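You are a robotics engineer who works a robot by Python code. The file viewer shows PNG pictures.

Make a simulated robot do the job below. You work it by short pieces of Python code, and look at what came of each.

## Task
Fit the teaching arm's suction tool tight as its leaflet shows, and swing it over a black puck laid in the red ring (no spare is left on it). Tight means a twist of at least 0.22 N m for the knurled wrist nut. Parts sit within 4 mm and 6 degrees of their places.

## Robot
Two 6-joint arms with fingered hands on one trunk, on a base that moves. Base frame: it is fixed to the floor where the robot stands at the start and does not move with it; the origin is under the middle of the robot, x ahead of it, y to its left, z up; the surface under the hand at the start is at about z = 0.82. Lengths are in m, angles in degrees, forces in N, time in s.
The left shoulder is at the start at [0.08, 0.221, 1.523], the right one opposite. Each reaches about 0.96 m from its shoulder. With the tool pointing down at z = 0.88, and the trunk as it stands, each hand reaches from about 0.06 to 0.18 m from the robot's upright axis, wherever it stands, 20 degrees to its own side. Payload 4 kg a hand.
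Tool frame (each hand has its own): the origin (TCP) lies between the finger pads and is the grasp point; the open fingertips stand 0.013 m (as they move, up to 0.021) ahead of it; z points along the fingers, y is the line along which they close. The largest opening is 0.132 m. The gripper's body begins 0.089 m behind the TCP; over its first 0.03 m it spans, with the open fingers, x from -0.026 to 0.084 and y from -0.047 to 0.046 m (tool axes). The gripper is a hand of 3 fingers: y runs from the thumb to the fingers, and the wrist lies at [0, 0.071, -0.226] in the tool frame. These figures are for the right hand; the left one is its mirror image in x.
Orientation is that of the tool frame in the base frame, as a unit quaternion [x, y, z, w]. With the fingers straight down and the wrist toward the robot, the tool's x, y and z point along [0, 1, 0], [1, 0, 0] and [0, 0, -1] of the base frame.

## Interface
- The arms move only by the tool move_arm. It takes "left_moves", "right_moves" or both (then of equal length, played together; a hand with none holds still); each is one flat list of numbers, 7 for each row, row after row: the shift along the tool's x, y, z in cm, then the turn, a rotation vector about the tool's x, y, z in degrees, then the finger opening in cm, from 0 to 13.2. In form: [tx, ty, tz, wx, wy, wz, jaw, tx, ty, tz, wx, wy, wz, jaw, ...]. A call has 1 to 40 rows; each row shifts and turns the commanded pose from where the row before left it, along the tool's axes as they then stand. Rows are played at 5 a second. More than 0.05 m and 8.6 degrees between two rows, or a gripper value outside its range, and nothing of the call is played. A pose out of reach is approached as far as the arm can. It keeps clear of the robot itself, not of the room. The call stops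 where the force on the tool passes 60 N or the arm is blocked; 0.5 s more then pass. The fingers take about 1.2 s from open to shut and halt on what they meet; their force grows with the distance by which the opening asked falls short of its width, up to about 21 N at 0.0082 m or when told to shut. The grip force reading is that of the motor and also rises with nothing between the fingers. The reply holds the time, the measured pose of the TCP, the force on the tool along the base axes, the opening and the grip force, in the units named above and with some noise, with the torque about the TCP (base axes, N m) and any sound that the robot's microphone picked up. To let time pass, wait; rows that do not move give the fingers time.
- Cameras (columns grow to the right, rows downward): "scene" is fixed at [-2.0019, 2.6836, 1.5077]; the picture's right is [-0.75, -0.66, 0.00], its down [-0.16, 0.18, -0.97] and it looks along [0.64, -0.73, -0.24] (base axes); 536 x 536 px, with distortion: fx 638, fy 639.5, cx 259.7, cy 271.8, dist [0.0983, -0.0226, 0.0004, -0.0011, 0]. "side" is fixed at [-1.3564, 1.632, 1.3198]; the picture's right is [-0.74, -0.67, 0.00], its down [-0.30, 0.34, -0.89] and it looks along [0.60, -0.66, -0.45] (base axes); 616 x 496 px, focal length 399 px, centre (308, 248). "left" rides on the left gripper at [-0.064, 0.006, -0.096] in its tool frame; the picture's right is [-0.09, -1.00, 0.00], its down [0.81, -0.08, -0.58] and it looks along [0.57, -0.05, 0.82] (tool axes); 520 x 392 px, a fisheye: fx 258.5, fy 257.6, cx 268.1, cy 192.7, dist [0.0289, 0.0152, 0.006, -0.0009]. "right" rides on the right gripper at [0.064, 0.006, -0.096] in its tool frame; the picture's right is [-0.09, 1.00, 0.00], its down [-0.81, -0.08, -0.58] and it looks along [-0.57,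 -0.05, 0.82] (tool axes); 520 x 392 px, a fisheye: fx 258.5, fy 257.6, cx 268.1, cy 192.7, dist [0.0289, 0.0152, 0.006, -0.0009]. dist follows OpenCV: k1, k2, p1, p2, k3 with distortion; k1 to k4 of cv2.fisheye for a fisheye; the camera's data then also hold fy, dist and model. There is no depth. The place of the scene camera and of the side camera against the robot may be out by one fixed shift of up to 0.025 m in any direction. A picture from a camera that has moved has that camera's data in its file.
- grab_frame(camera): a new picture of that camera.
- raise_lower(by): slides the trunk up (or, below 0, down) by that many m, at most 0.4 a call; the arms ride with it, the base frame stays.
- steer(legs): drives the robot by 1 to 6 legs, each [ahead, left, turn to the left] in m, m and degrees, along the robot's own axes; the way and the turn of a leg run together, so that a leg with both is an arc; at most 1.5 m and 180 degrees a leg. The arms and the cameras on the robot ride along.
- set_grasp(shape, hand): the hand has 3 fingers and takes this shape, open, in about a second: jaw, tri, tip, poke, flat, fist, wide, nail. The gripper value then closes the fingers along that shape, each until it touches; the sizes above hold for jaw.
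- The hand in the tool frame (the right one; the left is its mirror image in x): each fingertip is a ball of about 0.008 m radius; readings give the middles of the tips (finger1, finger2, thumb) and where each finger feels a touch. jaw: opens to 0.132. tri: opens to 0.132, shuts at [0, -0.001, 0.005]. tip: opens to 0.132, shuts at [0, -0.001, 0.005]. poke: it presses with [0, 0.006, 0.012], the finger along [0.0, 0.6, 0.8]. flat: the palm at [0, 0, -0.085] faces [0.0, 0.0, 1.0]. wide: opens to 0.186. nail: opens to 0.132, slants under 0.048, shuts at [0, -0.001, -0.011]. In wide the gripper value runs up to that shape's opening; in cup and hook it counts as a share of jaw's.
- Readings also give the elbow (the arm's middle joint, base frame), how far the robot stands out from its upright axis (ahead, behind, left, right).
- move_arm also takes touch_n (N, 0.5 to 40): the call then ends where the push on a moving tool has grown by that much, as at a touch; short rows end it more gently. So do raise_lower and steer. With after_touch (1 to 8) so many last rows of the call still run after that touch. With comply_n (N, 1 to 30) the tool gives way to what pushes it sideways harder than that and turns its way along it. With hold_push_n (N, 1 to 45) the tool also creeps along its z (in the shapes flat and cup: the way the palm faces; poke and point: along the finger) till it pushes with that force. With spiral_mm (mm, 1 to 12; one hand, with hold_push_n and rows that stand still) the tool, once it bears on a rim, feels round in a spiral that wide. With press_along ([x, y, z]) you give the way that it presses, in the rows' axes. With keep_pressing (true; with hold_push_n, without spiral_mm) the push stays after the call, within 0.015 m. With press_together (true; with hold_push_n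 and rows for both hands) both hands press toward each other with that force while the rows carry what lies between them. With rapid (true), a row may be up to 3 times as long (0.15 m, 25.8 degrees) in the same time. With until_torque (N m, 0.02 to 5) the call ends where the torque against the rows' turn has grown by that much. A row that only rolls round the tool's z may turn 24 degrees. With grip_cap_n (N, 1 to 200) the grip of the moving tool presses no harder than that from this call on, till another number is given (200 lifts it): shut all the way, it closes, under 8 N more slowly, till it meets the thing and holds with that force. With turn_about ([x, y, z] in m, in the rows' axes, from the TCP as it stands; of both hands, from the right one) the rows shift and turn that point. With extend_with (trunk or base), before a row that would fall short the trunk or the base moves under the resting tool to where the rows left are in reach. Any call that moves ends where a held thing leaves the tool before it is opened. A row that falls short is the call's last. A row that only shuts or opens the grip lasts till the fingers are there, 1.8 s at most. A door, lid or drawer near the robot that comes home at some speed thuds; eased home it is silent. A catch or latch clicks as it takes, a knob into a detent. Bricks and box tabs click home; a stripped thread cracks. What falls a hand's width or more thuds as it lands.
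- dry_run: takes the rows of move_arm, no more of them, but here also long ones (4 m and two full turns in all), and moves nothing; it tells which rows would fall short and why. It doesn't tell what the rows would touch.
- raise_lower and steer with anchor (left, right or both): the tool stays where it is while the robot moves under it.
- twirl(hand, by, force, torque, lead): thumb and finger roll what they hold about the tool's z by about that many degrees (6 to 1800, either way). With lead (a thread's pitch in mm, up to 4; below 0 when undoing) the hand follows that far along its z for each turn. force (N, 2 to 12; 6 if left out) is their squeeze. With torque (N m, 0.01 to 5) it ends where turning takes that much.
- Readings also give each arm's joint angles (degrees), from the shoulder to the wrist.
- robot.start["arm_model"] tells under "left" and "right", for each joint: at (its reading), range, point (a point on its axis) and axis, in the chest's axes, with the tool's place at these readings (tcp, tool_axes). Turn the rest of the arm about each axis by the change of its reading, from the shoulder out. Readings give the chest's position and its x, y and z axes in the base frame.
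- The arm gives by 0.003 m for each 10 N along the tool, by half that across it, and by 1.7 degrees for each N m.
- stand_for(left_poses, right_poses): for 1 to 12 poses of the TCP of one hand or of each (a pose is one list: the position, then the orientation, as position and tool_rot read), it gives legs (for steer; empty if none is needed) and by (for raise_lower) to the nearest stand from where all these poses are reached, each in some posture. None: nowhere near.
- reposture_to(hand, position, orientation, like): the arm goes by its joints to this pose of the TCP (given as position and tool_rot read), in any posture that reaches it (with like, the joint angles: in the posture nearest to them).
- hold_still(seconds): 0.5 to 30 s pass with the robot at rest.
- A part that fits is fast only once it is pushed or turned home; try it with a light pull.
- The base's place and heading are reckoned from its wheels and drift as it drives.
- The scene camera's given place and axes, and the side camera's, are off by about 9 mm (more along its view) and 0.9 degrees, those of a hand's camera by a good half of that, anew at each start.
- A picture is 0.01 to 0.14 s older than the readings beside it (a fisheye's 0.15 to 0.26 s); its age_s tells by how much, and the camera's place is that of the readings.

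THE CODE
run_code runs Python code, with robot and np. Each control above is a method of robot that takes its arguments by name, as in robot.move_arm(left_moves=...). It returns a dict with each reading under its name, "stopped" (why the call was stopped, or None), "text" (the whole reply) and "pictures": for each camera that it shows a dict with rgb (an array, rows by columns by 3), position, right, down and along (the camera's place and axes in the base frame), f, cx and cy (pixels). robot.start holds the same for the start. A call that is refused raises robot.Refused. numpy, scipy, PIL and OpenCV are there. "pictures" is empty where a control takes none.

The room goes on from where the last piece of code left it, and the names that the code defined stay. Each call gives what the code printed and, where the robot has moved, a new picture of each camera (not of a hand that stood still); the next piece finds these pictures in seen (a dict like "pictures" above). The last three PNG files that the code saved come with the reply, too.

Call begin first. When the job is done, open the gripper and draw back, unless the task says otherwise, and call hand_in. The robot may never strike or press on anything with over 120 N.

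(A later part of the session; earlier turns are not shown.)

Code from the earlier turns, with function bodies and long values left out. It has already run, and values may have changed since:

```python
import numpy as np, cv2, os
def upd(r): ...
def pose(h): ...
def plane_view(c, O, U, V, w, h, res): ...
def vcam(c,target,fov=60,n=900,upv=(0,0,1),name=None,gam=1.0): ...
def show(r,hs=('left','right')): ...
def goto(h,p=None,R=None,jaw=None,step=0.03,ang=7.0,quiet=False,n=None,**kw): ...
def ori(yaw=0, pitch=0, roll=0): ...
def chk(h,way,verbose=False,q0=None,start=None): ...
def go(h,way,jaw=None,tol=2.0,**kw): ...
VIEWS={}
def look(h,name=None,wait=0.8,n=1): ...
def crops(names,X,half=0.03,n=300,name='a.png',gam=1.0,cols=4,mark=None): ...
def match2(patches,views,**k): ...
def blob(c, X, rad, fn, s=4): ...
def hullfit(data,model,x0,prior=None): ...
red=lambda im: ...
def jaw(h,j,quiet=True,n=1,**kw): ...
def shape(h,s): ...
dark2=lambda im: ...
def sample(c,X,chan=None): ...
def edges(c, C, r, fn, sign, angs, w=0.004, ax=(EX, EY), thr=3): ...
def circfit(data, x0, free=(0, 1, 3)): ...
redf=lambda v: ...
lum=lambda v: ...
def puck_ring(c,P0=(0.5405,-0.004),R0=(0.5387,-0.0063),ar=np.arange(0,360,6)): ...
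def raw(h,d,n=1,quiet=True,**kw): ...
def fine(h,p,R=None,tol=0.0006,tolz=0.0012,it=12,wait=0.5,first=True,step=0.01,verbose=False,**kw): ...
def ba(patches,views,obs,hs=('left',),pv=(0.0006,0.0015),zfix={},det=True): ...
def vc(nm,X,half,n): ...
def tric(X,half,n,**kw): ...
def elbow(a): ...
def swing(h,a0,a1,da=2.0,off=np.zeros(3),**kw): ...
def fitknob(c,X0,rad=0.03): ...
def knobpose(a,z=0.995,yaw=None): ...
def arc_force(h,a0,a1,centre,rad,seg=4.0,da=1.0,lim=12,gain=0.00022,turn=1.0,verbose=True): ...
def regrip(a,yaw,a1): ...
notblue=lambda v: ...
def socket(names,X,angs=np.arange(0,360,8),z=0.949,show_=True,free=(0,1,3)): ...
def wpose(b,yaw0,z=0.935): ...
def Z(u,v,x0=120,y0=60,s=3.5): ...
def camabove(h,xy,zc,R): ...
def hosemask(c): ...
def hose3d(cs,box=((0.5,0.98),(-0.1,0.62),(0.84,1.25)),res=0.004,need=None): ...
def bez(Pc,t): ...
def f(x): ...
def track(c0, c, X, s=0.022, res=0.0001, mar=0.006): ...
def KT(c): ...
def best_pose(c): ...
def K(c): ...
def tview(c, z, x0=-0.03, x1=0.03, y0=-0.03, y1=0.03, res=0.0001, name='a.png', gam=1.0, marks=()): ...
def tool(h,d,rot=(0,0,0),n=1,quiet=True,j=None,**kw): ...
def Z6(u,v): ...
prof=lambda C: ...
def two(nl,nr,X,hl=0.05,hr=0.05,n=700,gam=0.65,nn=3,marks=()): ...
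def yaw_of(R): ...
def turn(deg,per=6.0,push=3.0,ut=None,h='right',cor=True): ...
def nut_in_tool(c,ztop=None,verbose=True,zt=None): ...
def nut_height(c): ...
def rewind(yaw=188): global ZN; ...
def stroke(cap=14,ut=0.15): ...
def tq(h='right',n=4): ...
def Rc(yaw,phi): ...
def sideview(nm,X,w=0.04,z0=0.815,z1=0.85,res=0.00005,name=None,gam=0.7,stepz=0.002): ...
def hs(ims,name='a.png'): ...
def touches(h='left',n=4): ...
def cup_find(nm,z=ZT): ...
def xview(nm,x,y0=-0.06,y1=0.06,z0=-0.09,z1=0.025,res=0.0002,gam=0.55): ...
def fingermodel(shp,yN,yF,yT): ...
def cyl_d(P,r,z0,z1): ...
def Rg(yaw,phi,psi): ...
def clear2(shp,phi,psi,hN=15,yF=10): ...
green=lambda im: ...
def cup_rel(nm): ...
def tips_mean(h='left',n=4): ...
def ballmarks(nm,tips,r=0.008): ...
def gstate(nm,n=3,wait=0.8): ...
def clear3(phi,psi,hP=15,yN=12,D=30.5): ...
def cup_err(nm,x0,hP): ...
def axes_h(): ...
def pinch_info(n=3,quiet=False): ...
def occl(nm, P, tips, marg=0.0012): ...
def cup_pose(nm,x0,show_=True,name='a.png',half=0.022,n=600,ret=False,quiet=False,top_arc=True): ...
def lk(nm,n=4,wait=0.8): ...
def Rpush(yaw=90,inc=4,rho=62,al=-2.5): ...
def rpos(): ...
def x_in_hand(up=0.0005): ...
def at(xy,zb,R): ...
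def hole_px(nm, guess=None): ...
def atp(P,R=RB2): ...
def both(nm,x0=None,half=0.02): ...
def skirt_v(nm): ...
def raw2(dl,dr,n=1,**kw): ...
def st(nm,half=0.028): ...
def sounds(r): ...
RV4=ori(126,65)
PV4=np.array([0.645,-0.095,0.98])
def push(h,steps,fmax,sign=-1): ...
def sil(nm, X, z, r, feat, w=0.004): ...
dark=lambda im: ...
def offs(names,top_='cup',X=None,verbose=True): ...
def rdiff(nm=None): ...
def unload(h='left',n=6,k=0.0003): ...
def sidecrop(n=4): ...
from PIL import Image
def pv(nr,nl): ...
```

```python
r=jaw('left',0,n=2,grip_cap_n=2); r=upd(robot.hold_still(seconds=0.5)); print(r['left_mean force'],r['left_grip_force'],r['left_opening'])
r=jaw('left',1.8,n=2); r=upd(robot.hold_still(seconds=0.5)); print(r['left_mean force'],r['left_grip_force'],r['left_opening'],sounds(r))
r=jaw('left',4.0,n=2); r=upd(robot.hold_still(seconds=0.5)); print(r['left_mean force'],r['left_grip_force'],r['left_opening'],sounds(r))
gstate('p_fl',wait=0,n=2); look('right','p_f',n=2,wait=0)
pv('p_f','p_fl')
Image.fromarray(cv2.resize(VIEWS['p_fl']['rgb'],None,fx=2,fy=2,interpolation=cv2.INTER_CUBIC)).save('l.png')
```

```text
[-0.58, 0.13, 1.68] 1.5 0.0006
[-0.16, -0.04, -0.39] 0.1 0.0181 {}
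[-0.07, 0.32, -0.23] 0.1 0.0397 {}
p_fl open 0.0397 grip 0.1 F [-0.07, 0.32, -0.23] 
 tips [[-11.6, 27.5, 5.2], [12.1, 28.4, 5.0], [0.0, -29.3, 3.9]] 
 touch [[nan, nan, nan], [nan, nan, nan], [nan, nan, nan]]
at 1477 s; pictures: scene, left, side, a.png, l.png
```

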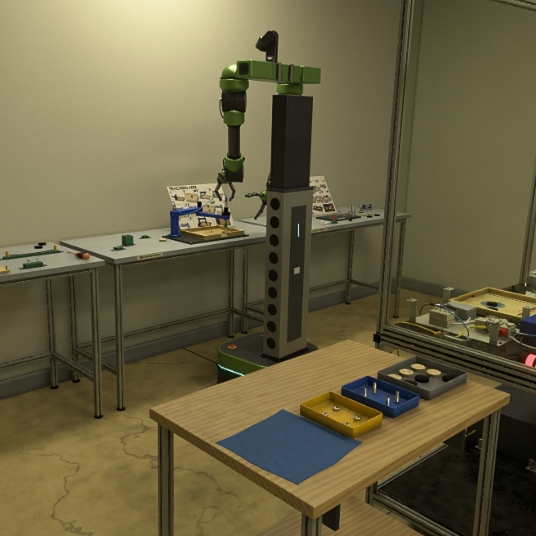

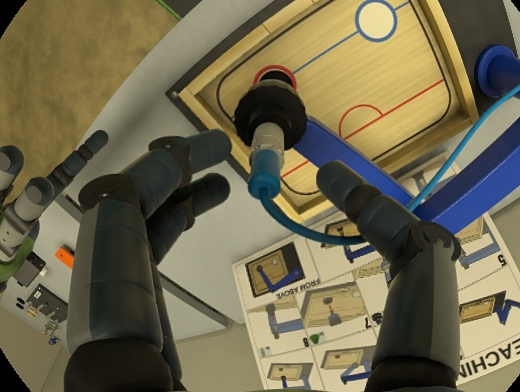

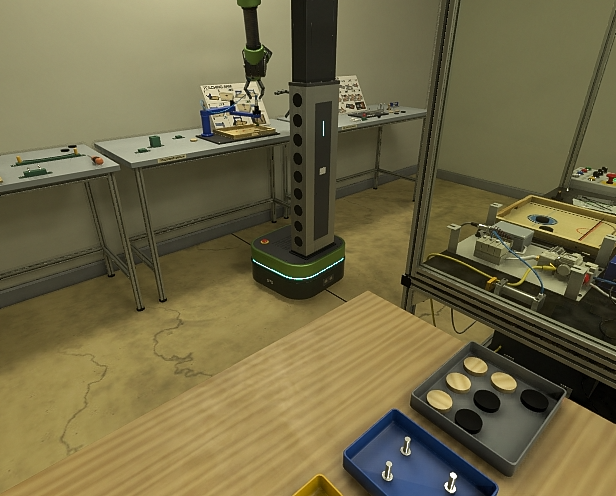

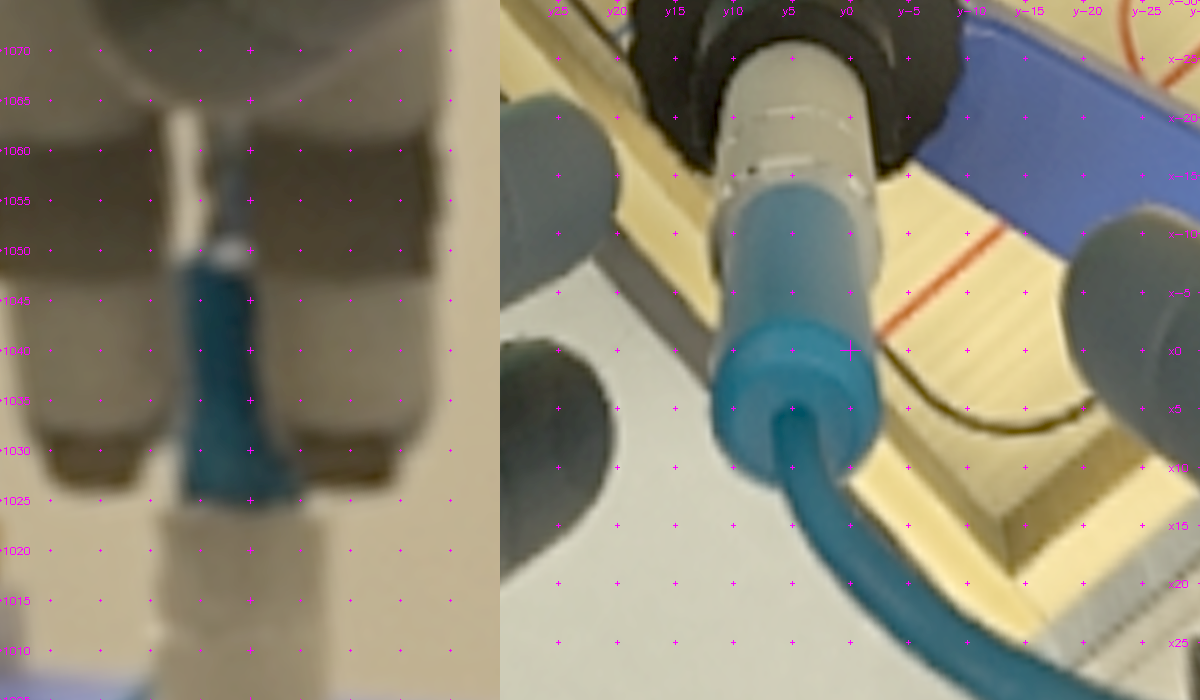

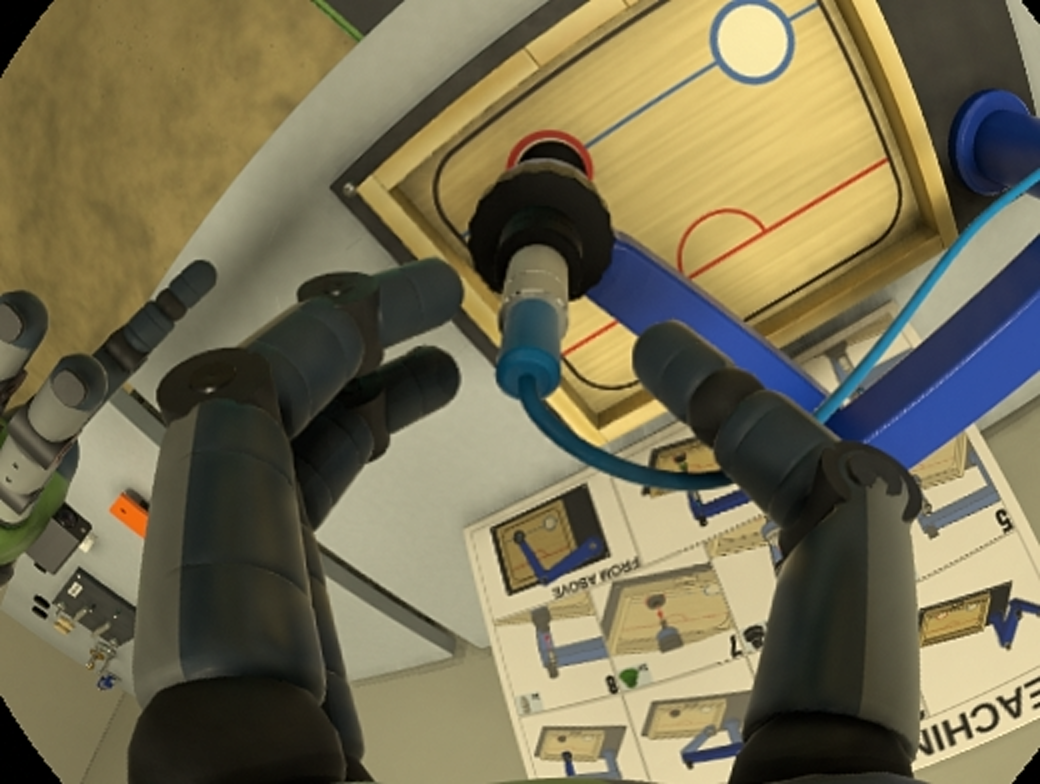

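```python
p0,R0=pose('left'); print(R0.round(2))
d=-R0[:,0]*0.07
print(chk('left',[(p0+d,R0)]))
r=raw('left',d,n=8,touch_n=3,grip_cap_n=200); r=upd(robot.hold_still(seconds=0.6)); show(r,('left',))
lk('w1',n=2,wait=0); look('right','w1r',n=2,wait=0)
Image.fromarray(cv2.resize(VIEWS['w1']['rgb'],None,fx=2,fy=2,interpolation=cv2.INTER_CUBIC)).save('l.png')
Image.fromarray(cv2.resize(VIEWS['w1r']['rgb'],None,fx=2,fy=2,interpolation=cv2.INTER_CUBIC)).save('r.png')
```

```text
[[ 0.67 -0.74 -0.03]
 [-0.75 -0.67 -0.03]
 [-0.    0.04 -1.  ]]
[([-49.4, 2.1, 0.0, 104.4, -38.9, -103.8, -99.5], 0)]
t=1480.5 stopped=None
 left p=[0.497, 0.0469, 1.0407] q=[0.913, -0.408, -0.009, 0.018] F=[-0.1, -0.3, 0.1] T=[0.02, 0.01, 0.03] open=0.0395 grip=0.1 J=[-49.6, 1.7, 0.0, 104.9, -39.1, -103.9, -99.4]
 extra: {'left_mean force': [-0.11, -0.01, -0.51], 'right_mean force': [0.01, -0.23, -0.07]}
at 1481 s; pictures: scene, left, side, l.png, r.png
```

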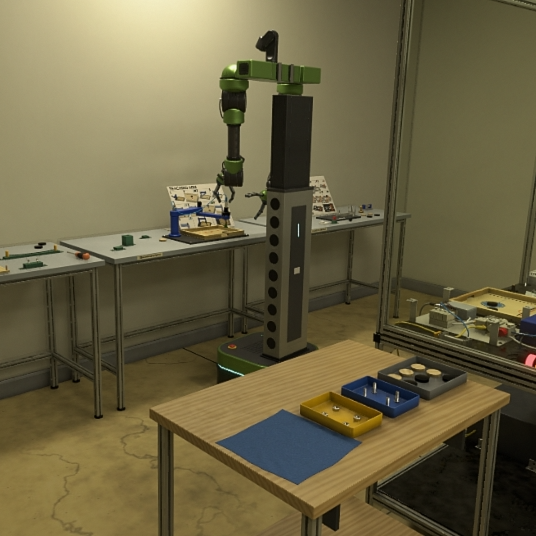

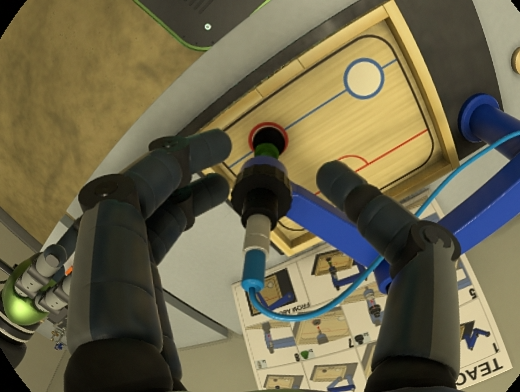

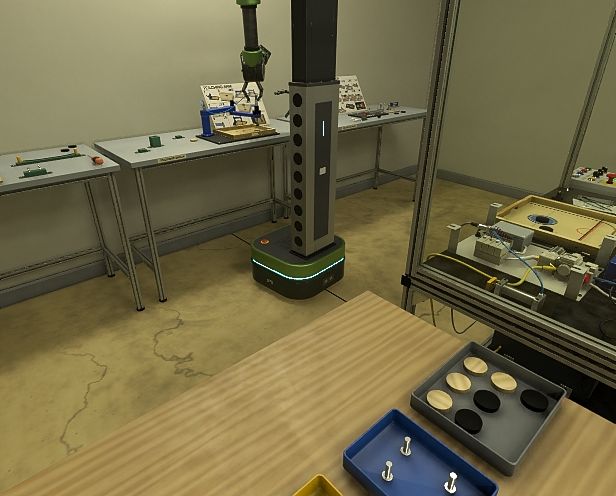

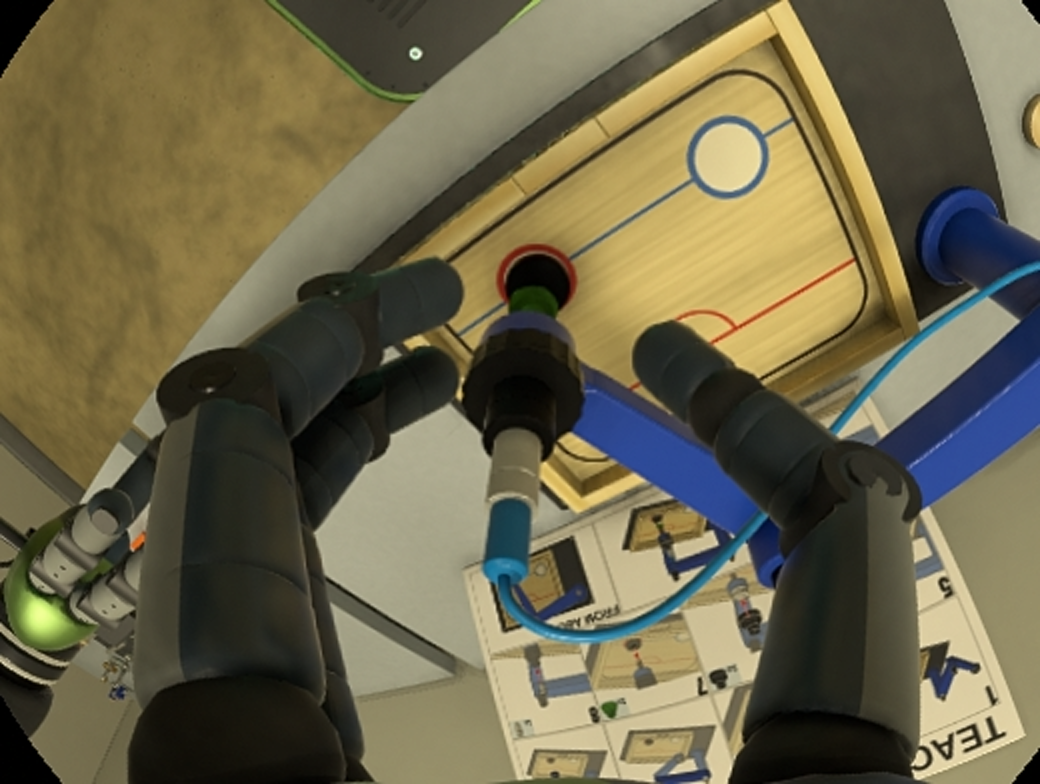

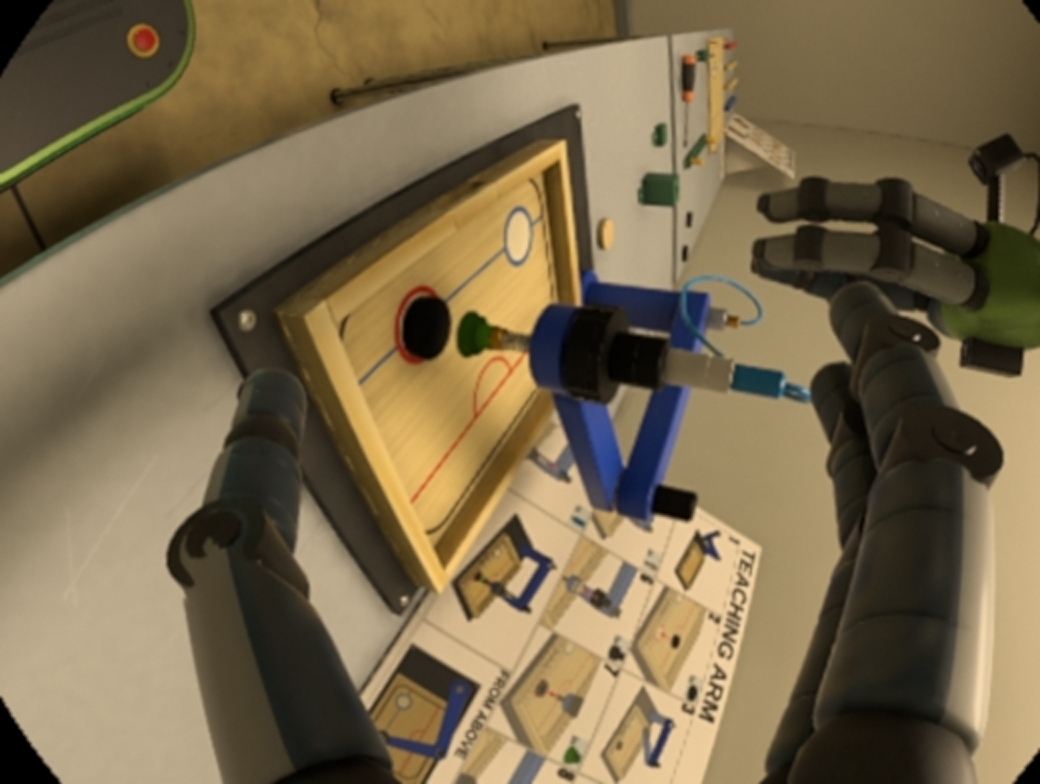

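```python
way=[(np.array([0.47,0.12,1.07]),ori(-135,0)),(np.array([0.46,0.22,1.08]),ori(-130,0))]
print(chk('left',way))
r=go('left',way,touch_n=4)
lk('w2',n=2,wait=0.6); look('right','w2r',n=2,wait=0)
Image.fromarray(cv2.resize(VIEWS['w2']['rgb'],None,fx=2,fy=2,interpolation=cv2.INTER_CUBIC)).save('l.png')
Image.fromarray(sidecrop()).save('s.png')
print(rdiff('fin_b'))
```

```text
[([-45.8, -7.0, 0.0, 118.6, -42.1, -106.9, -103.8], 0), ([-31.7, -16.8, 0.0, 128.9, -40.4, -101.7, -110.8], 0)]
t=1489.9 stopped=None
 left p=[0.4574, 0.2225, 1.0773] q=[0.94, -0.341, 0.0, 0.0] F=[-0.2, 0.9, 0.7] T=[-0.03, -0.01, 0.02] open=0.0395 grip=0.1 J=[-32.2, -18.1, 0.0, 129.6, -40.5, -101.5, -109.8]
 extra: {"left joints allow a turn about the tool's z of": [60.0, -20.0]}
-0.066666666666668
at 1491 s; pictures: scene, left, side, l.png, s.png
```

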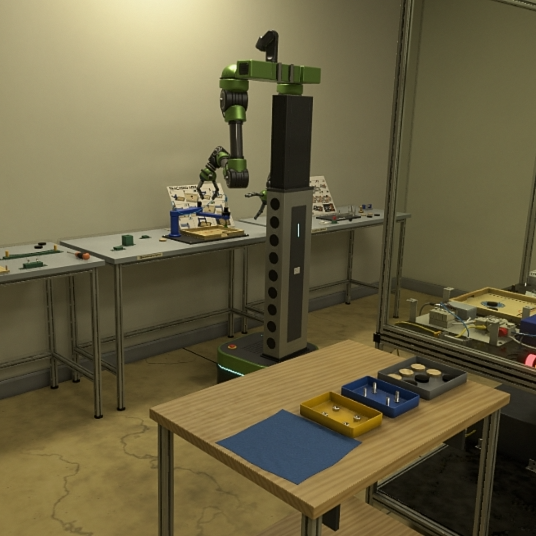

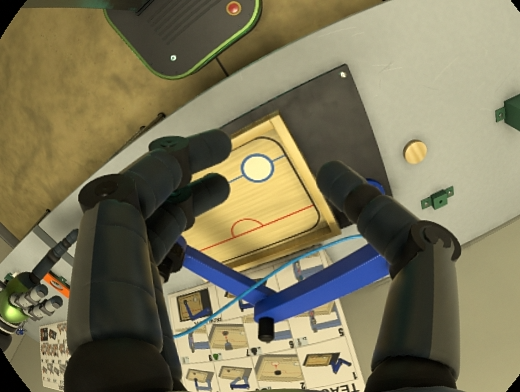

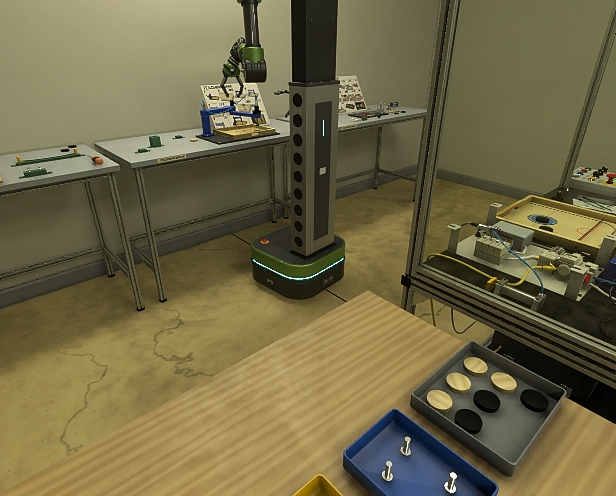

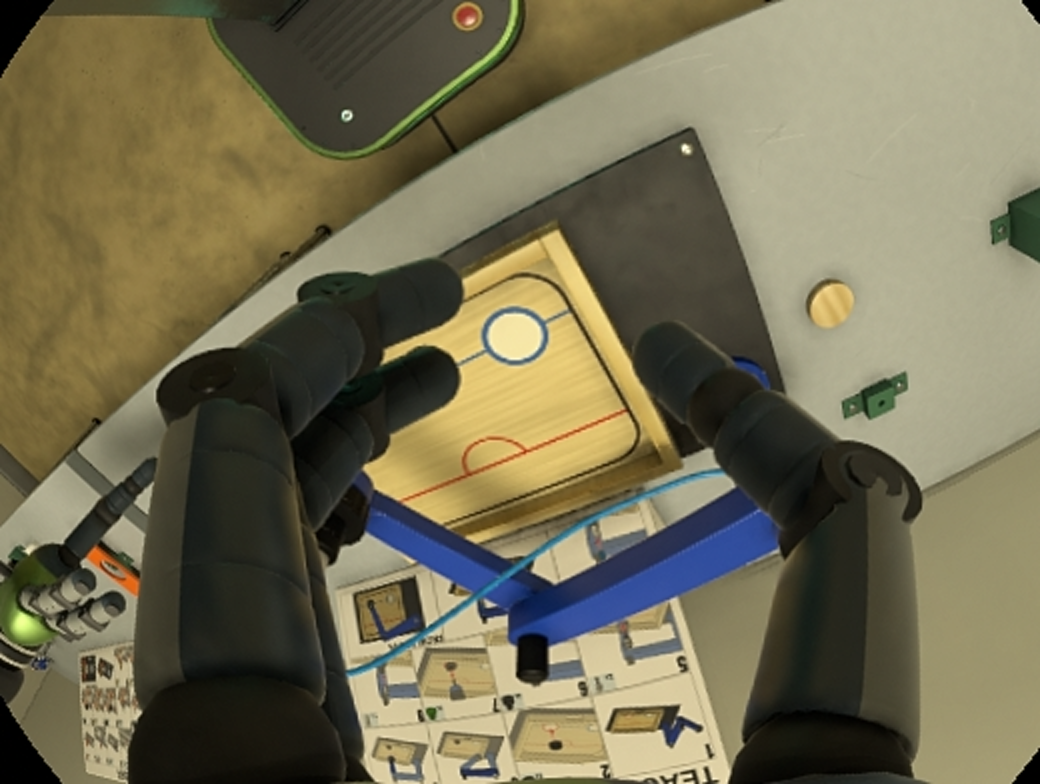

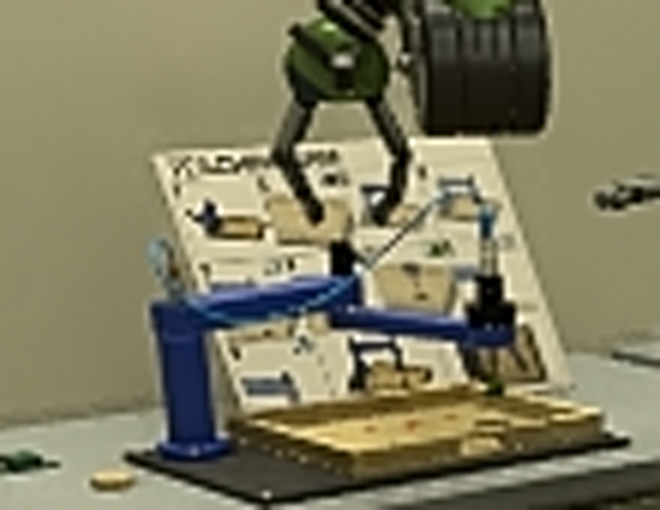

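```python
print(PV4,pose('right')[0])
r=goto('right',np.array([0.45,-0.16,1.0]),ori(80,65),jaw=1.0,touch_n=4,quiet=True)
way=[(np.array([0.55,-0.16,1.01]),ori(105,65)),(np.array(PV4),RV4)]
print(chk('right',way))
r=go('right',way,touch_n=4)
print(rdiff('fin_c'))
d=offs(['fin_a','fin_b','fin_c'])
Image.fromarray(cv2.resize(VIEWS['fin_c']['rgb'],None,fx=2,fy=2,interpolation=cv2.INTER_CUBIC)).save('r.png')
a=sideview('fin_c',np.array([0.5395,-0.008]),w=0.08,z0=0.83,z1=1.07,res=0.00025,stepz=0.01,gam=0.6)
b=sideview('fin_b',np.array([0.5395,-0.008]),w=0.08,z0=0.83,z1=1.07,res=0.00025,stepz=0.01,gam=0.6)
Image.fromarray(np.hstack([a,b])).save('a.png')
```

```text
[ 0.645 -0.095  0.98 ] [ 0.4388 -0.1246  0.9958]
[([25.5, 9.6, 0.0, 78.6, 19.3, -104.3, -128.1], 0), ([10.0, 37.6, 0.0, 29.3, 17.1, -85.8, -140.0], 0)]
t=1503.5 stopped=None
 right p=[0.6441, -0.0942, 0.9853] q=[-0.259, 0.803, 0.511, -0.166] F=[-0.8, -0.4, -0.2] T=[-0.03, 0.02, 0.0] open=0.0095 grip=0.0 J=[10.1, 34.4, 0.0, 36.7, 17.0, -89.3, -138.6]
 extra: {"right joints allow a turn about the tool's z of": [10.0, -30.0]}
-1.7499999999999902
fin_a dir [ 0.73 -0.69] puck 0.54 (r 20.0)  tool 0.61 (r 12.8)  diff 0.07
fin_b dir [ 0.73 -0.69] puck 0.81 (r 19.9)  tool 0.74 (r 12.5)  diff -0.07
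fin_c dir [0.9  0.44] puck -2.21 (r 20.0)  tool -3.96 (r 13.3)  diff -1.75
tool - puck (mm) [-1.28 -1.35] res [-0.07  0.07  0.  ]
at 1504 s; pictures: scene, right, side, r.png, a.png
```

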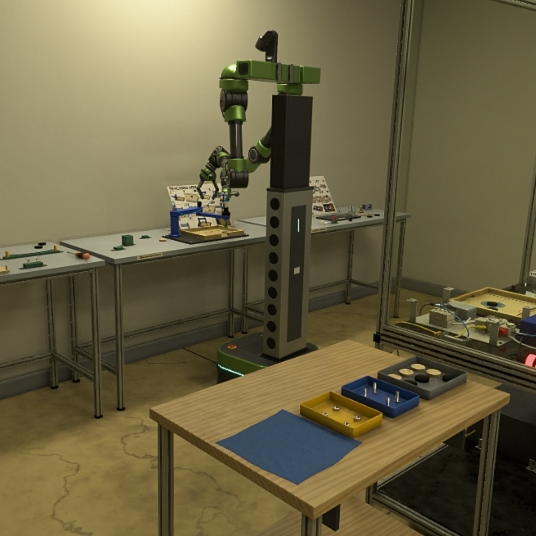

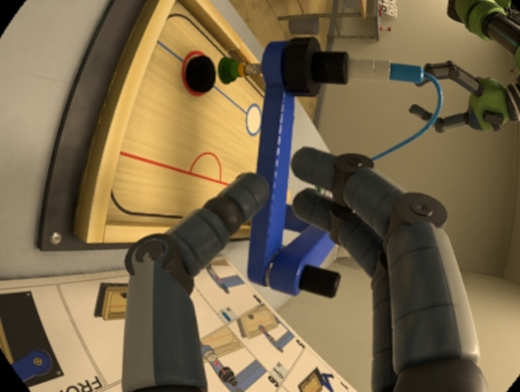

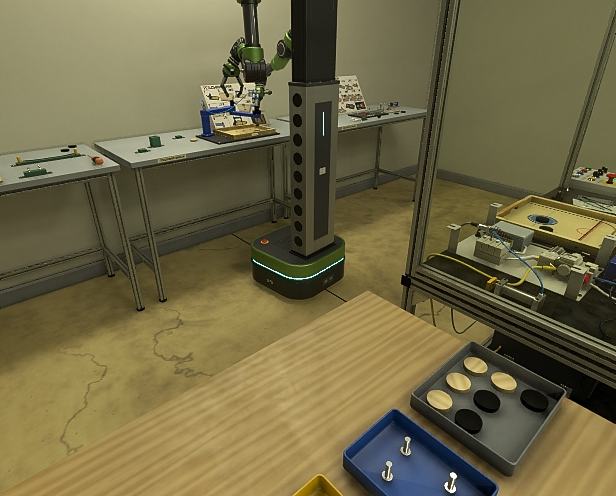

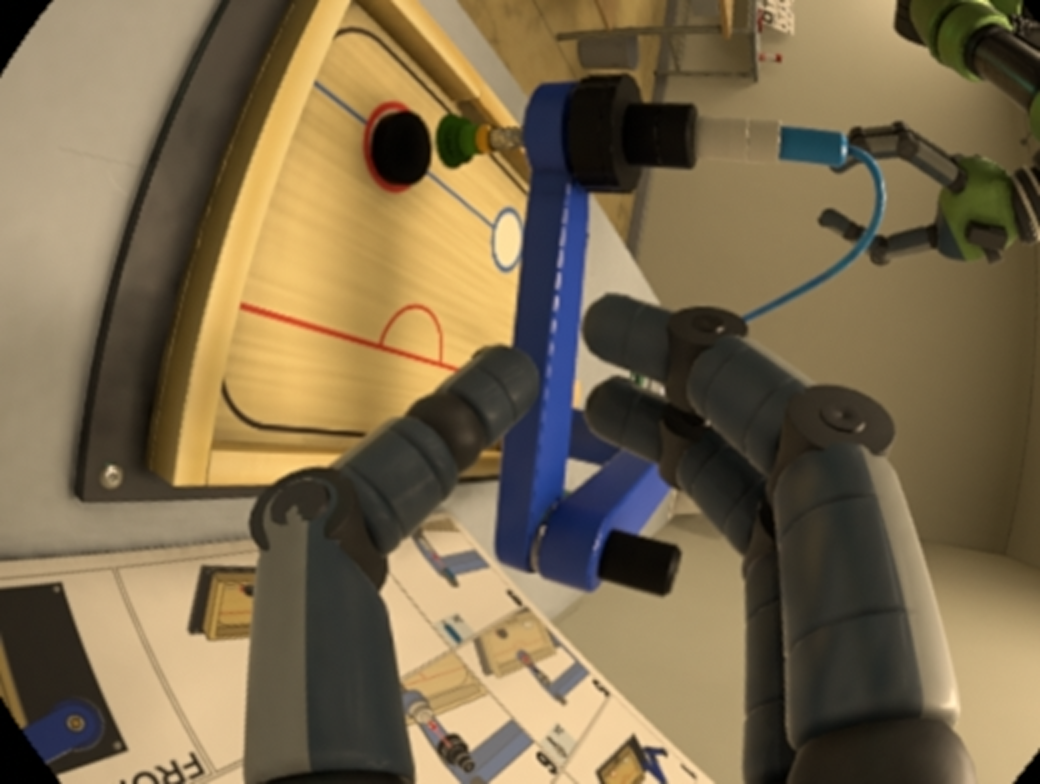

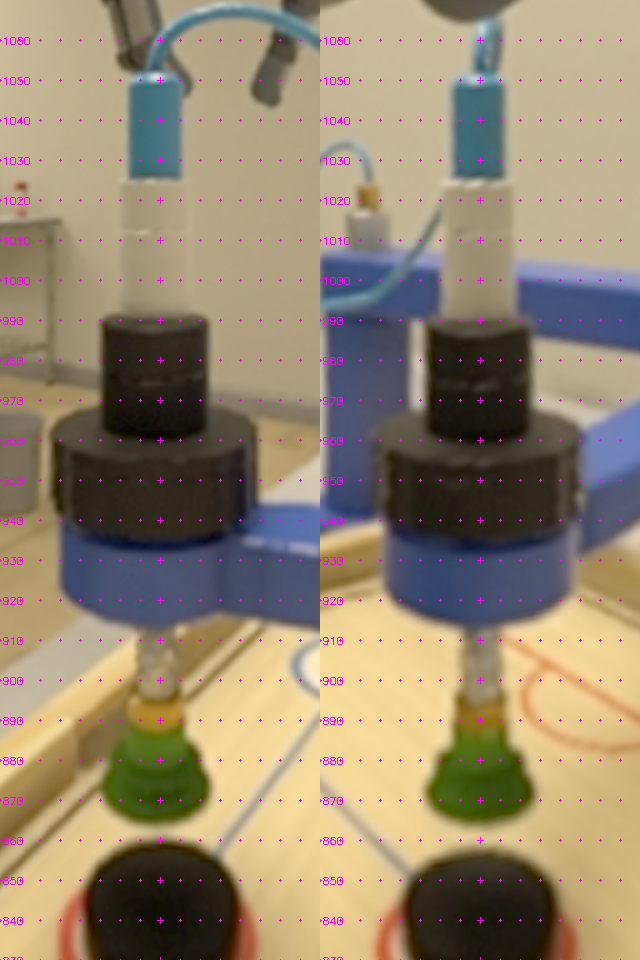

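```python
r=upd(robot.hold_still(seconds=20)); print(sounds(r))
print(rdiff('fin_d'))
try: print(puck_ring(K('fin_d')))
except Exception as e: print('pr',e)
names=list(VIEWS.keys())
for i,nm in enumerate(names):
    c=VIEWS[nm]
    if i>len(names)-170 and 'tcp' in c:
        print(i,nm,c.get('h'),np.round(c['position'],3),end=' | ')
```

```text
{}
-1.7749999999999857
puck [ 0.5403 -0.0085  0.019 ] [0.15] ring [ 0.539  -0.0085  0.837   0.0246] 0.22 38 offset mm [1.3546 0.0819]
(array([ 0.5403, -0.0085,  0.019 ]), array([ 0.539 , -0.0085,  0.837 ,  0.0246]))
83 lv7 left [0.395 0.259 0.999] | 84 n15 right [ 0.474 -0.014  1.06 ] | 85 nt0 right [ 0.531 -0.067  1.058] | 86 nt1 right [ 0.525 -0.065  1.058] | 87 lv8 left [0.396 0.259 0.999] | 88 n16 right [ 0.524 -0.067  1.117] | 89 c1 left [0.434 0.575 0.934] | 90 c2 left [0.43  0.578 0.905] | 91 c3 left [0.432 0.577 0.898] | 92 c4 left [0.432 0.578 0.897] | 93 c5 left [0.432 0.578 0.897] | 94 c6 left [0.432 0.578 0.897] | 95 c7 left [0.432 0.578 0.897] | 96 c8 left [0.432 0.578 0.897] | 97 cp0 left [0.464 0.593 0.93 ] | 98 cp1 left [0.465 0.593 0.934] | 99 cp2 left [0.464 0.592 0.934] | 100 cp3 left [0.466 0.592 0.937] | 101 c0 left [0.464 0.592 0.939] | 102 f_jaw left [0.462 0.592 1.   ] | 103 f_tip left [0.462 0.592 1.   ] | 104 f_tri left [0.462 0.592 1.   ] | 105 f_nail left [0.462 0.592 1.   ] | 106 s0 right [ 0.407 -0.223  0.99 ] | 107 c9 left [0.432 0.578 0.9  ] | 108 c10 left [0.432 0.578 0.9  ] | 109 c11 left [0.431 0.578 0.9  ] | 110 c12 left [0.431 0.578 0.9  ] | 111 c13 left [0.432 0.578 0.9  ] | 112 g_wide left [0.434 0.576 1.   ] | 113 g_flat left [0.434 0.576 1.   ] | 114 g_poke left [0.434 0.576 1.   ] | 115 d0 left [0.444 0.581 0.924] | 116 d1 left [0.445 0.58  0.922] | 117 d2 left [0.447 0.579 0.922] | 118 d3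 left [0.445 0.578 0.928] | 119 d4 left [0.433 0.568 0.909] | 120 d5 left [0.434 0.569 0.904] | 121 d6 left [0.435 0.567 0.904] | 122 d7 left [0.435 0.569 0.901] | 123 d8 left [0.434 0.567 0.906] | 124 d9 left [0.434 0.567 0.906] | 125 d10 left [0.434 0.567 0.906] | 126 e0 left [0.434 0.568 0.911] | 127 e1 left [0.444 0.574 0.924] | 128 e2 left [0.443 0.574 0.92 ] | 129 rb0 right [ 0.574 -0.198  0.94 ] | 130 e3 left [0.443 0.574 0.92 ] | 131 e4 left [0.443 0.575 0.923] | 132 e5 left [0.443 0.575 0.923] | 133 e6 left [0.443 0.575 0.924] | 134 e7 left [0.443 0.575 0.923] | 135 e8 left [0.443 0.575 0.924] | 136 e9 left [0.443 0.575 0.923] | 137 t7 left [0.444 0.577 1.025] | 138 t9 left [0.444 0.577 1.025] | 139 t11 left [0.444 0.577 1.025] | 140 h0 left [0.376 0.012 0.938] | 141 h0r right [ 0.575 -0.201  0.94 ] | 142 h1 left [ 0.423 -0.001  0.942] | 143 h2 left [0.435 0.001 0.938] | 144 h2r right [ 0.575 -0.201  0.94 ] | 145 h3 left [0.436 0.    0.948] | 146 h3r right [ 0.575 -0.201  0.94 ] | 147 h4r right [ 0.555 -0.18   0.974] | 148 h5r right [ 0.548 -0.093  0.957] | 149 h5 left [ 0.436 -0.     0.942] | 150 h6r right [ 0.515 -0.095  0.956] | 151 h6 left [0.435 0.001 0.946] | 152 h7r right [ 0.517 -0.094  0.952] | 153 h7 left [0.435 0.001 0.946] | 154 h8r right [ 0.517 -0.096  0.956] | 155 h8 left [0.435 0.001 0.946] | 156 h9r right [ 0.55  -0.096  0.955] | 157 h9 left [0.435 0.001 0.946] | 158 rb1 right [ 0.55  -0.096  0.955] | 159 w0 left [0.391 0.011 0.985] | 160 k0 left [0.434 0.592 0.958] | 161 k3 left [0.436 0.591 0.917] | 162 k4 left [0.435 0.59  0.927] | 163 k5 left [0.426 0.424 0.932] | 164 k6 left [0.391 0.01  0.959] | 165 l0 left [0.389 0.009 0.955] | 166 l1 left [0.388 0.01  0.954] | 167 m0 left [0.388 0.01  0.954] | 168 m1 left [0.376 0.012 0.937] | 169 m2 left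 [0.376 0.009 0.932] | 170 m3 left [0.375 0.009 0.932] | 171 m4 left [0.376 0.008 0.939] | 172 n0 left [ 0.436 -0.     0.94 ] | 173 n0r right [ 0.551 -0.096  0.956] | 174 n1r right [ 0.551 -0.096  0.956] | 175 n2r right [ 0.551 -0.096  0.956] | 176 n3r right [ 0.551 -0.096  0.956] | 177 n4r right [ 0.551 -0.096  0.956] | 178 n5r right [ 0.551 -0.096  0.956] | 179 n6r right [ 0.516 -0.095  0.955] | 180 n7r right [ 0.512 -0.094  0.957] | 181 n8r right [ 0.512 -0.106  0.95 ] | 182 n9r right [ 0.511 -0.105  0.954] | 183 n10r right [ 0.511 -0.104  0.957] | 184 o0 left [0.436 0.002 0.951] | 185 o0r right [ 0.511 -0.102  0.951] | 186 o1 left [0.436 0.001 0.95 ] | 187 o2 left [0.434 0.001 0.95 ] | 188 o3 left [0.435 0.001 0.95 ] | 189 o4 left [0.434 0.001 0.95 ] | 190 o5 left [0.434 0.001 0.95 ] | 191 o5r right [ 0.554 -0.102  0.972] | 192 p0 left [0.528 0.725 0.994] | 193 q0 left [0.496 0.042 1.136] | 194 q0r right [ 0.398 -0.237  1.022] | 195 q1 left [0.496 0.042 1.136] | 196 q1r right [ 0.642 -0.203  1.027] | 197 q2 left [0.494 0.04  1.12 ] | 198 q2r right [ 0.642 -0.203  1.027] | 199 q3 left [0.495 0.038 1.109] | 200 q3r right [ 0.642 -0.203  1.027] | 201 q4 left [0.494 0.038 1.1  ] | 202 q4r right [ 0.642 -0.202  1.027] | 203 q5r right [ 0.643 -0.202  1.027] | 204 q6 left [0.493 0.038 1.152] | 205 q6r right [ 0.643 -0.202  1.027] | 206 r0 left [0.496 0.04  1.077] | 207 tmp right [ 0.642 -0.201  1.027] | 208 r1r right [ 0.643 -0.202  1.027] | 209 r2r right [ 0.387 -0.226  0.975] | 210 r3r right [ 0.387 -0.226  0.975] | 211 u0 left [0.52  0.487 1.095] | 212 u2r right [ 0.375 -0.286  0.978] | 213 u7 left [0.749 0.402 0.972] | 214 v0 left [0.477 0.305 1.164] | 215 v0r right [ 0.374 -0.286  1.085] | 216 v1 left [0.479 0.2   1.169] | 217 v1r right [ 0.374 -0.287  1.085] | 218 v2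 left [0.487 0.111 1.17 ] | 219 v2r right [ 0.374 -0.287  1.085] | 220 v3 left [0.494 0.038 1.165] | 221 v4 left [0.495 0.038 1.165] | 222 v4r right [ 0.389 -0.228  1.046] | 223 v5a right [ 0.389 -0.228  1.046] | 224 v5 left [0.497 0.036 1.155] | 225 v5r right [ 0.638 -0.206  1.053] | 226 v6 left [0.497 0.038 1.15 ] | 227 v6r right [ 0.638 -0.206  1.053] | 228 v7 left [0.499 0.039 1.147] | 229 v7r right [ 0.638 -0.206  1.053] | 230 v8 left [0.498 0.038 1.146] | 231 v8r right [ 0.638 -0.206  1.053] | 232 v9 left [0.499 0.038 1.146] | 233 v9r right [ 0.362 -0.198  1.042] | 234 p_a right [ 0.362 -0.198  1.042] | 235 p_al left [0.499 0.038 1.146] | 236 p_bl left [0.498 0.039 1.144] | 237 p_b right [ 0.362 -0.198  1.042] | 238 p_cl left [0.498 0.039 1.141] | 239 p_c right [ 0.362 -0.198  1.042] | 240 p_dl left [0.498 0.037 1.136] | 241 p_d right [ 0.362 -0.198  1.042] | 242 p_el left [0.498 0.04  1.138] | 243 p_e right [ 0.363 -0.198  1.042] | 244 fin_a right [ 0.362 -0.198  1.042] | 245 p_fl left [0.498 0.038 1.138] | 246 p_f right [ 0.362 -0.198  1.042] | 247 w1r right [ 0.362 -0.198  1.042] | 248 w2r right [ 0.363 -0.199  1.042] | 249 fin_b right [ 0.363 -0.199  1.042] | 250 fin_c right [ 0.643 -0.202  1.031] | 251 fin_d right [ 0.643 -0.202  1.031] |
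at 1525 s; pictures: scene, side
```

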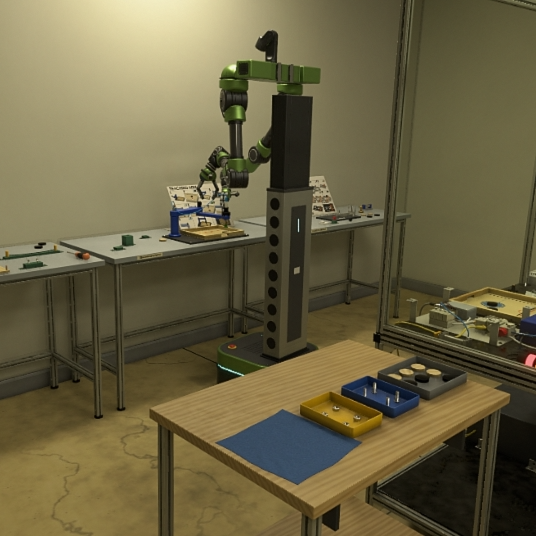

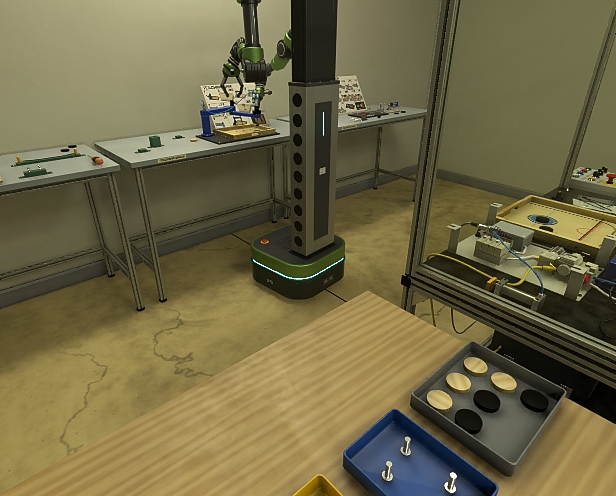

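```python
X=np.array([0.540,-0.008,0.953])
a=crops(['q1r','r1r','fin_d'],X,half=0.036,n=400,name=None,gam=0.45,cols=3)
b=crops(['s0','q0r','v4r'],X,half=0.036,n=400,name=None,gam=0.45,cols=3)
Image.fromarray(np.vstack([a,b])).save('a.png')
```

```text
at 1525 s; pictures: a.png
```

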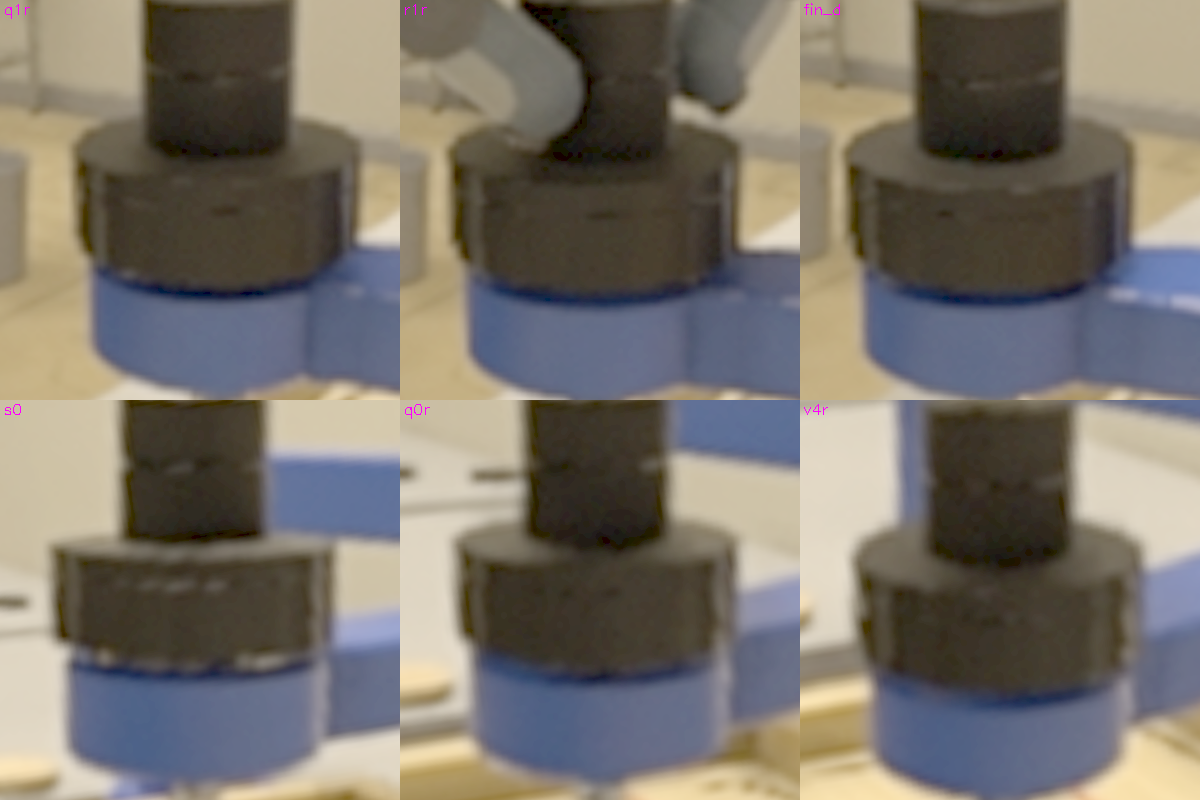

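```python
ims=[]
for nm in ['n16','q0','q6','p_fl']:
    k=K(nm); im=plane_view(k,np.array([0.540+0.04,-0.008+0.04,0.963]),np.array([0,-1.,0]),np.array([-1.,0,0]),0.08,0.08,0.08/330)
    im=(255*(im/255.)**0.5).astype(np.uint8); cv2.putText(im,nm,(3,14),0,0.5,(255,0,255),1); ims.append(im[:330,:330])
Image.fromarray(np.hstack(ims)).save('a.png')
import glob,os
print(sorted(glob.glob('*.png'),key=os.path.getmtime))
print(names[:83])
```

```text
['c.png', 'b.png', 'l.png', 's.png', 'r.png', 'a.png']
['s1', 's2', 't1', 't2', 't3', 't4', 't5', 'r1', 'r2', 'r3', 'r4', 'r5', 'r6', 'r7', 'g_tip', 'g_nail', 'g_tri', 'g_jaw', 'p1', 'p2', 'p3', 'p4', 'p5', 'p6', 'p7', 'p8', 'p9', 'p10', 'p11', 'p12', 'p13', 'u1', 'u2', 'u3', 'u4', 'u5', 'u6', 'k1', 'k2', 'w1', 'w2', 'w3', 'w4', 'w5', 'w6', 'sp1', 'sp2', 'sp3', 'sp4', 'sp5', 'sp6', 'sp7', 'sp8', 'sp9', 'sp10', 'sv1', 'sp11', 'sv2', 'sp12', 'sv3', 'sp13', 'sv4', 'sv5', 'lv1', 'n1', 'n2', 'n3', 'n4', 'n5', 'lv2', 'n6', 'lv3', 'n7', 'lv4', 'n8', 'lv5', 'n9', 'lv6', 'n10', 'n11', 'n12', 'n13', 'n14']
at 1525 s; pictures: a.png
```

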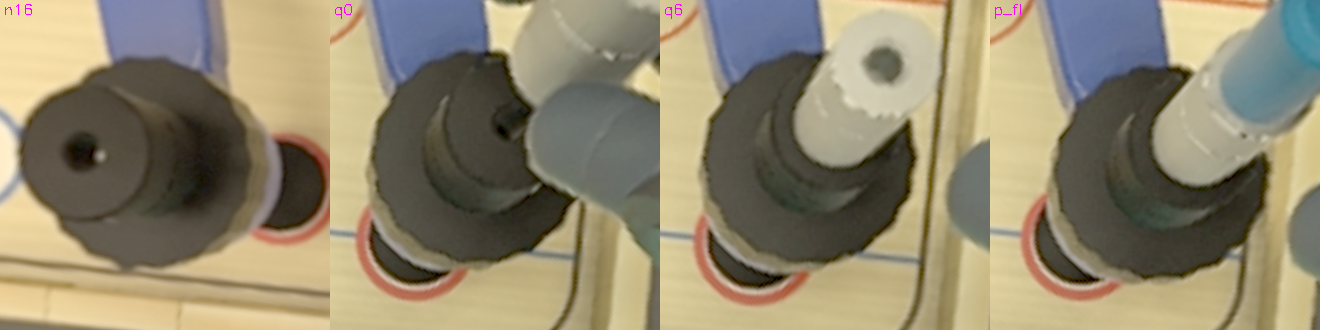

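```python
for nm in ['s1','s2','t1','t2','t3','t4','t5','r1','r2','r3','r4','r5','r6','r7']:
    c=VIEWS[nm]; print(nm,c.get('h'),np.round(c['position'],2),np.round(c['along'],2))
ims=[VIEWS[n]['rgb'] for n in ['s1','s2','t1','t2','t3','t4','t5','r1','r2','r3','r4','r5']]
Image.fromarray(np.vstack([np.hstack([cv2.resize(x,(390,294)) for x in ims[i:i+4]]) for i in (0,4,8)])).save('a.png')
```

```text
s1 left [0.43 0.58 1.15] [ 0.57 -0.05 -0.82]
s2 left [0.44 0.63 0.99] [ 0.57  0.05 -0.82]
t1 left [0.47 0.65 1.16] [ 0.57 -0.04 -0.82]
t2 left [0.53 0.62 1.05] [ 0.47  0.33 -0.82]
t3 left [0.63 0.62 1.08] [ 0.29  0.52 -0.8 ]
t4 left [0.58 0.66 1.09] [ 0.52 -0.24 -0.82]
t5 left [0.53 0.55 1.12] [ 0.5  -0.29 -0.82]
r1 right [ 0.57 -0.2   1.12] [ 0.8  -0.2  -0.56]
r2 right [ 0.55 -0.21  1.12] [ 0.65  0.2  -0.73]
r3 right [ 0.52 -0.17  1.1 ] [ 0.54  0.19 -0.82]
r4 right [ 0.39 -0.24  1.05] [ 0.57  0.05 -0.82]
r5 right [ 0.48 -0.3   1.06] [ 0.41  0.4  -0.82]
r6 right [ 0.48 -0.06  1.04] [ 0.47  0.33 -0.82]
r7 right [ 0.52 -0.02  1.03] [ 0.57 -0.1  -0.82]
at 1525 s; pictures: a.png
```

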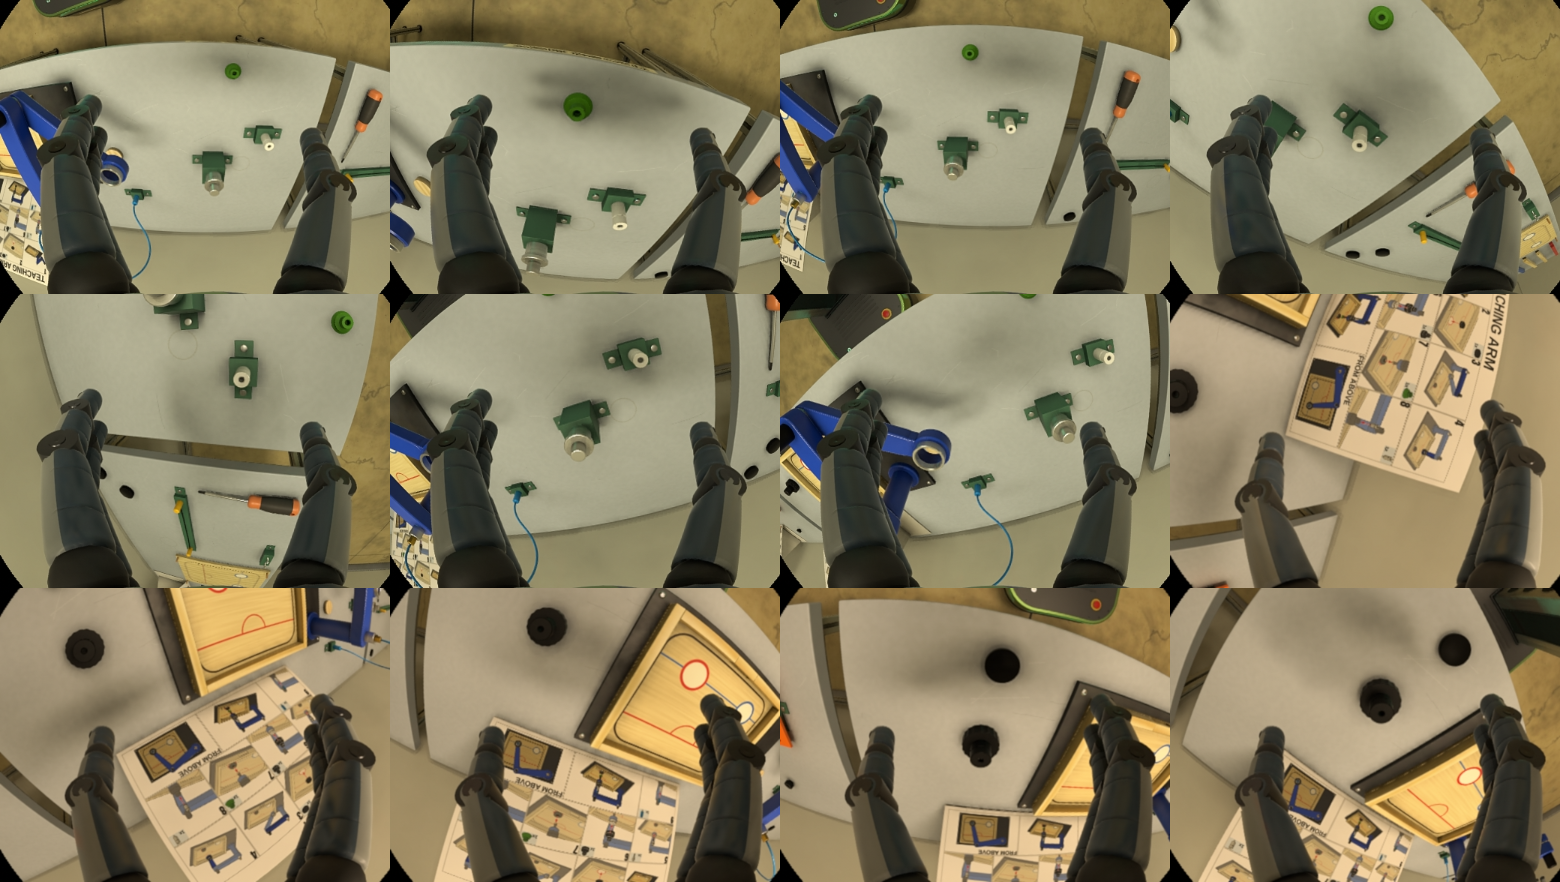

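```python
ims=[]
for nm in ['r7','r6']:
    c=K(nm); v=vcam(c,np.array([0.84,0.02,0.93]),85,900,upv=(0,0,1),gam=1.0); ims.append(v['rgb'])
Image.fromarray(np.hstack(ims)).save('a.png')
```

```text
at 1525 s; pictures: a.png
```

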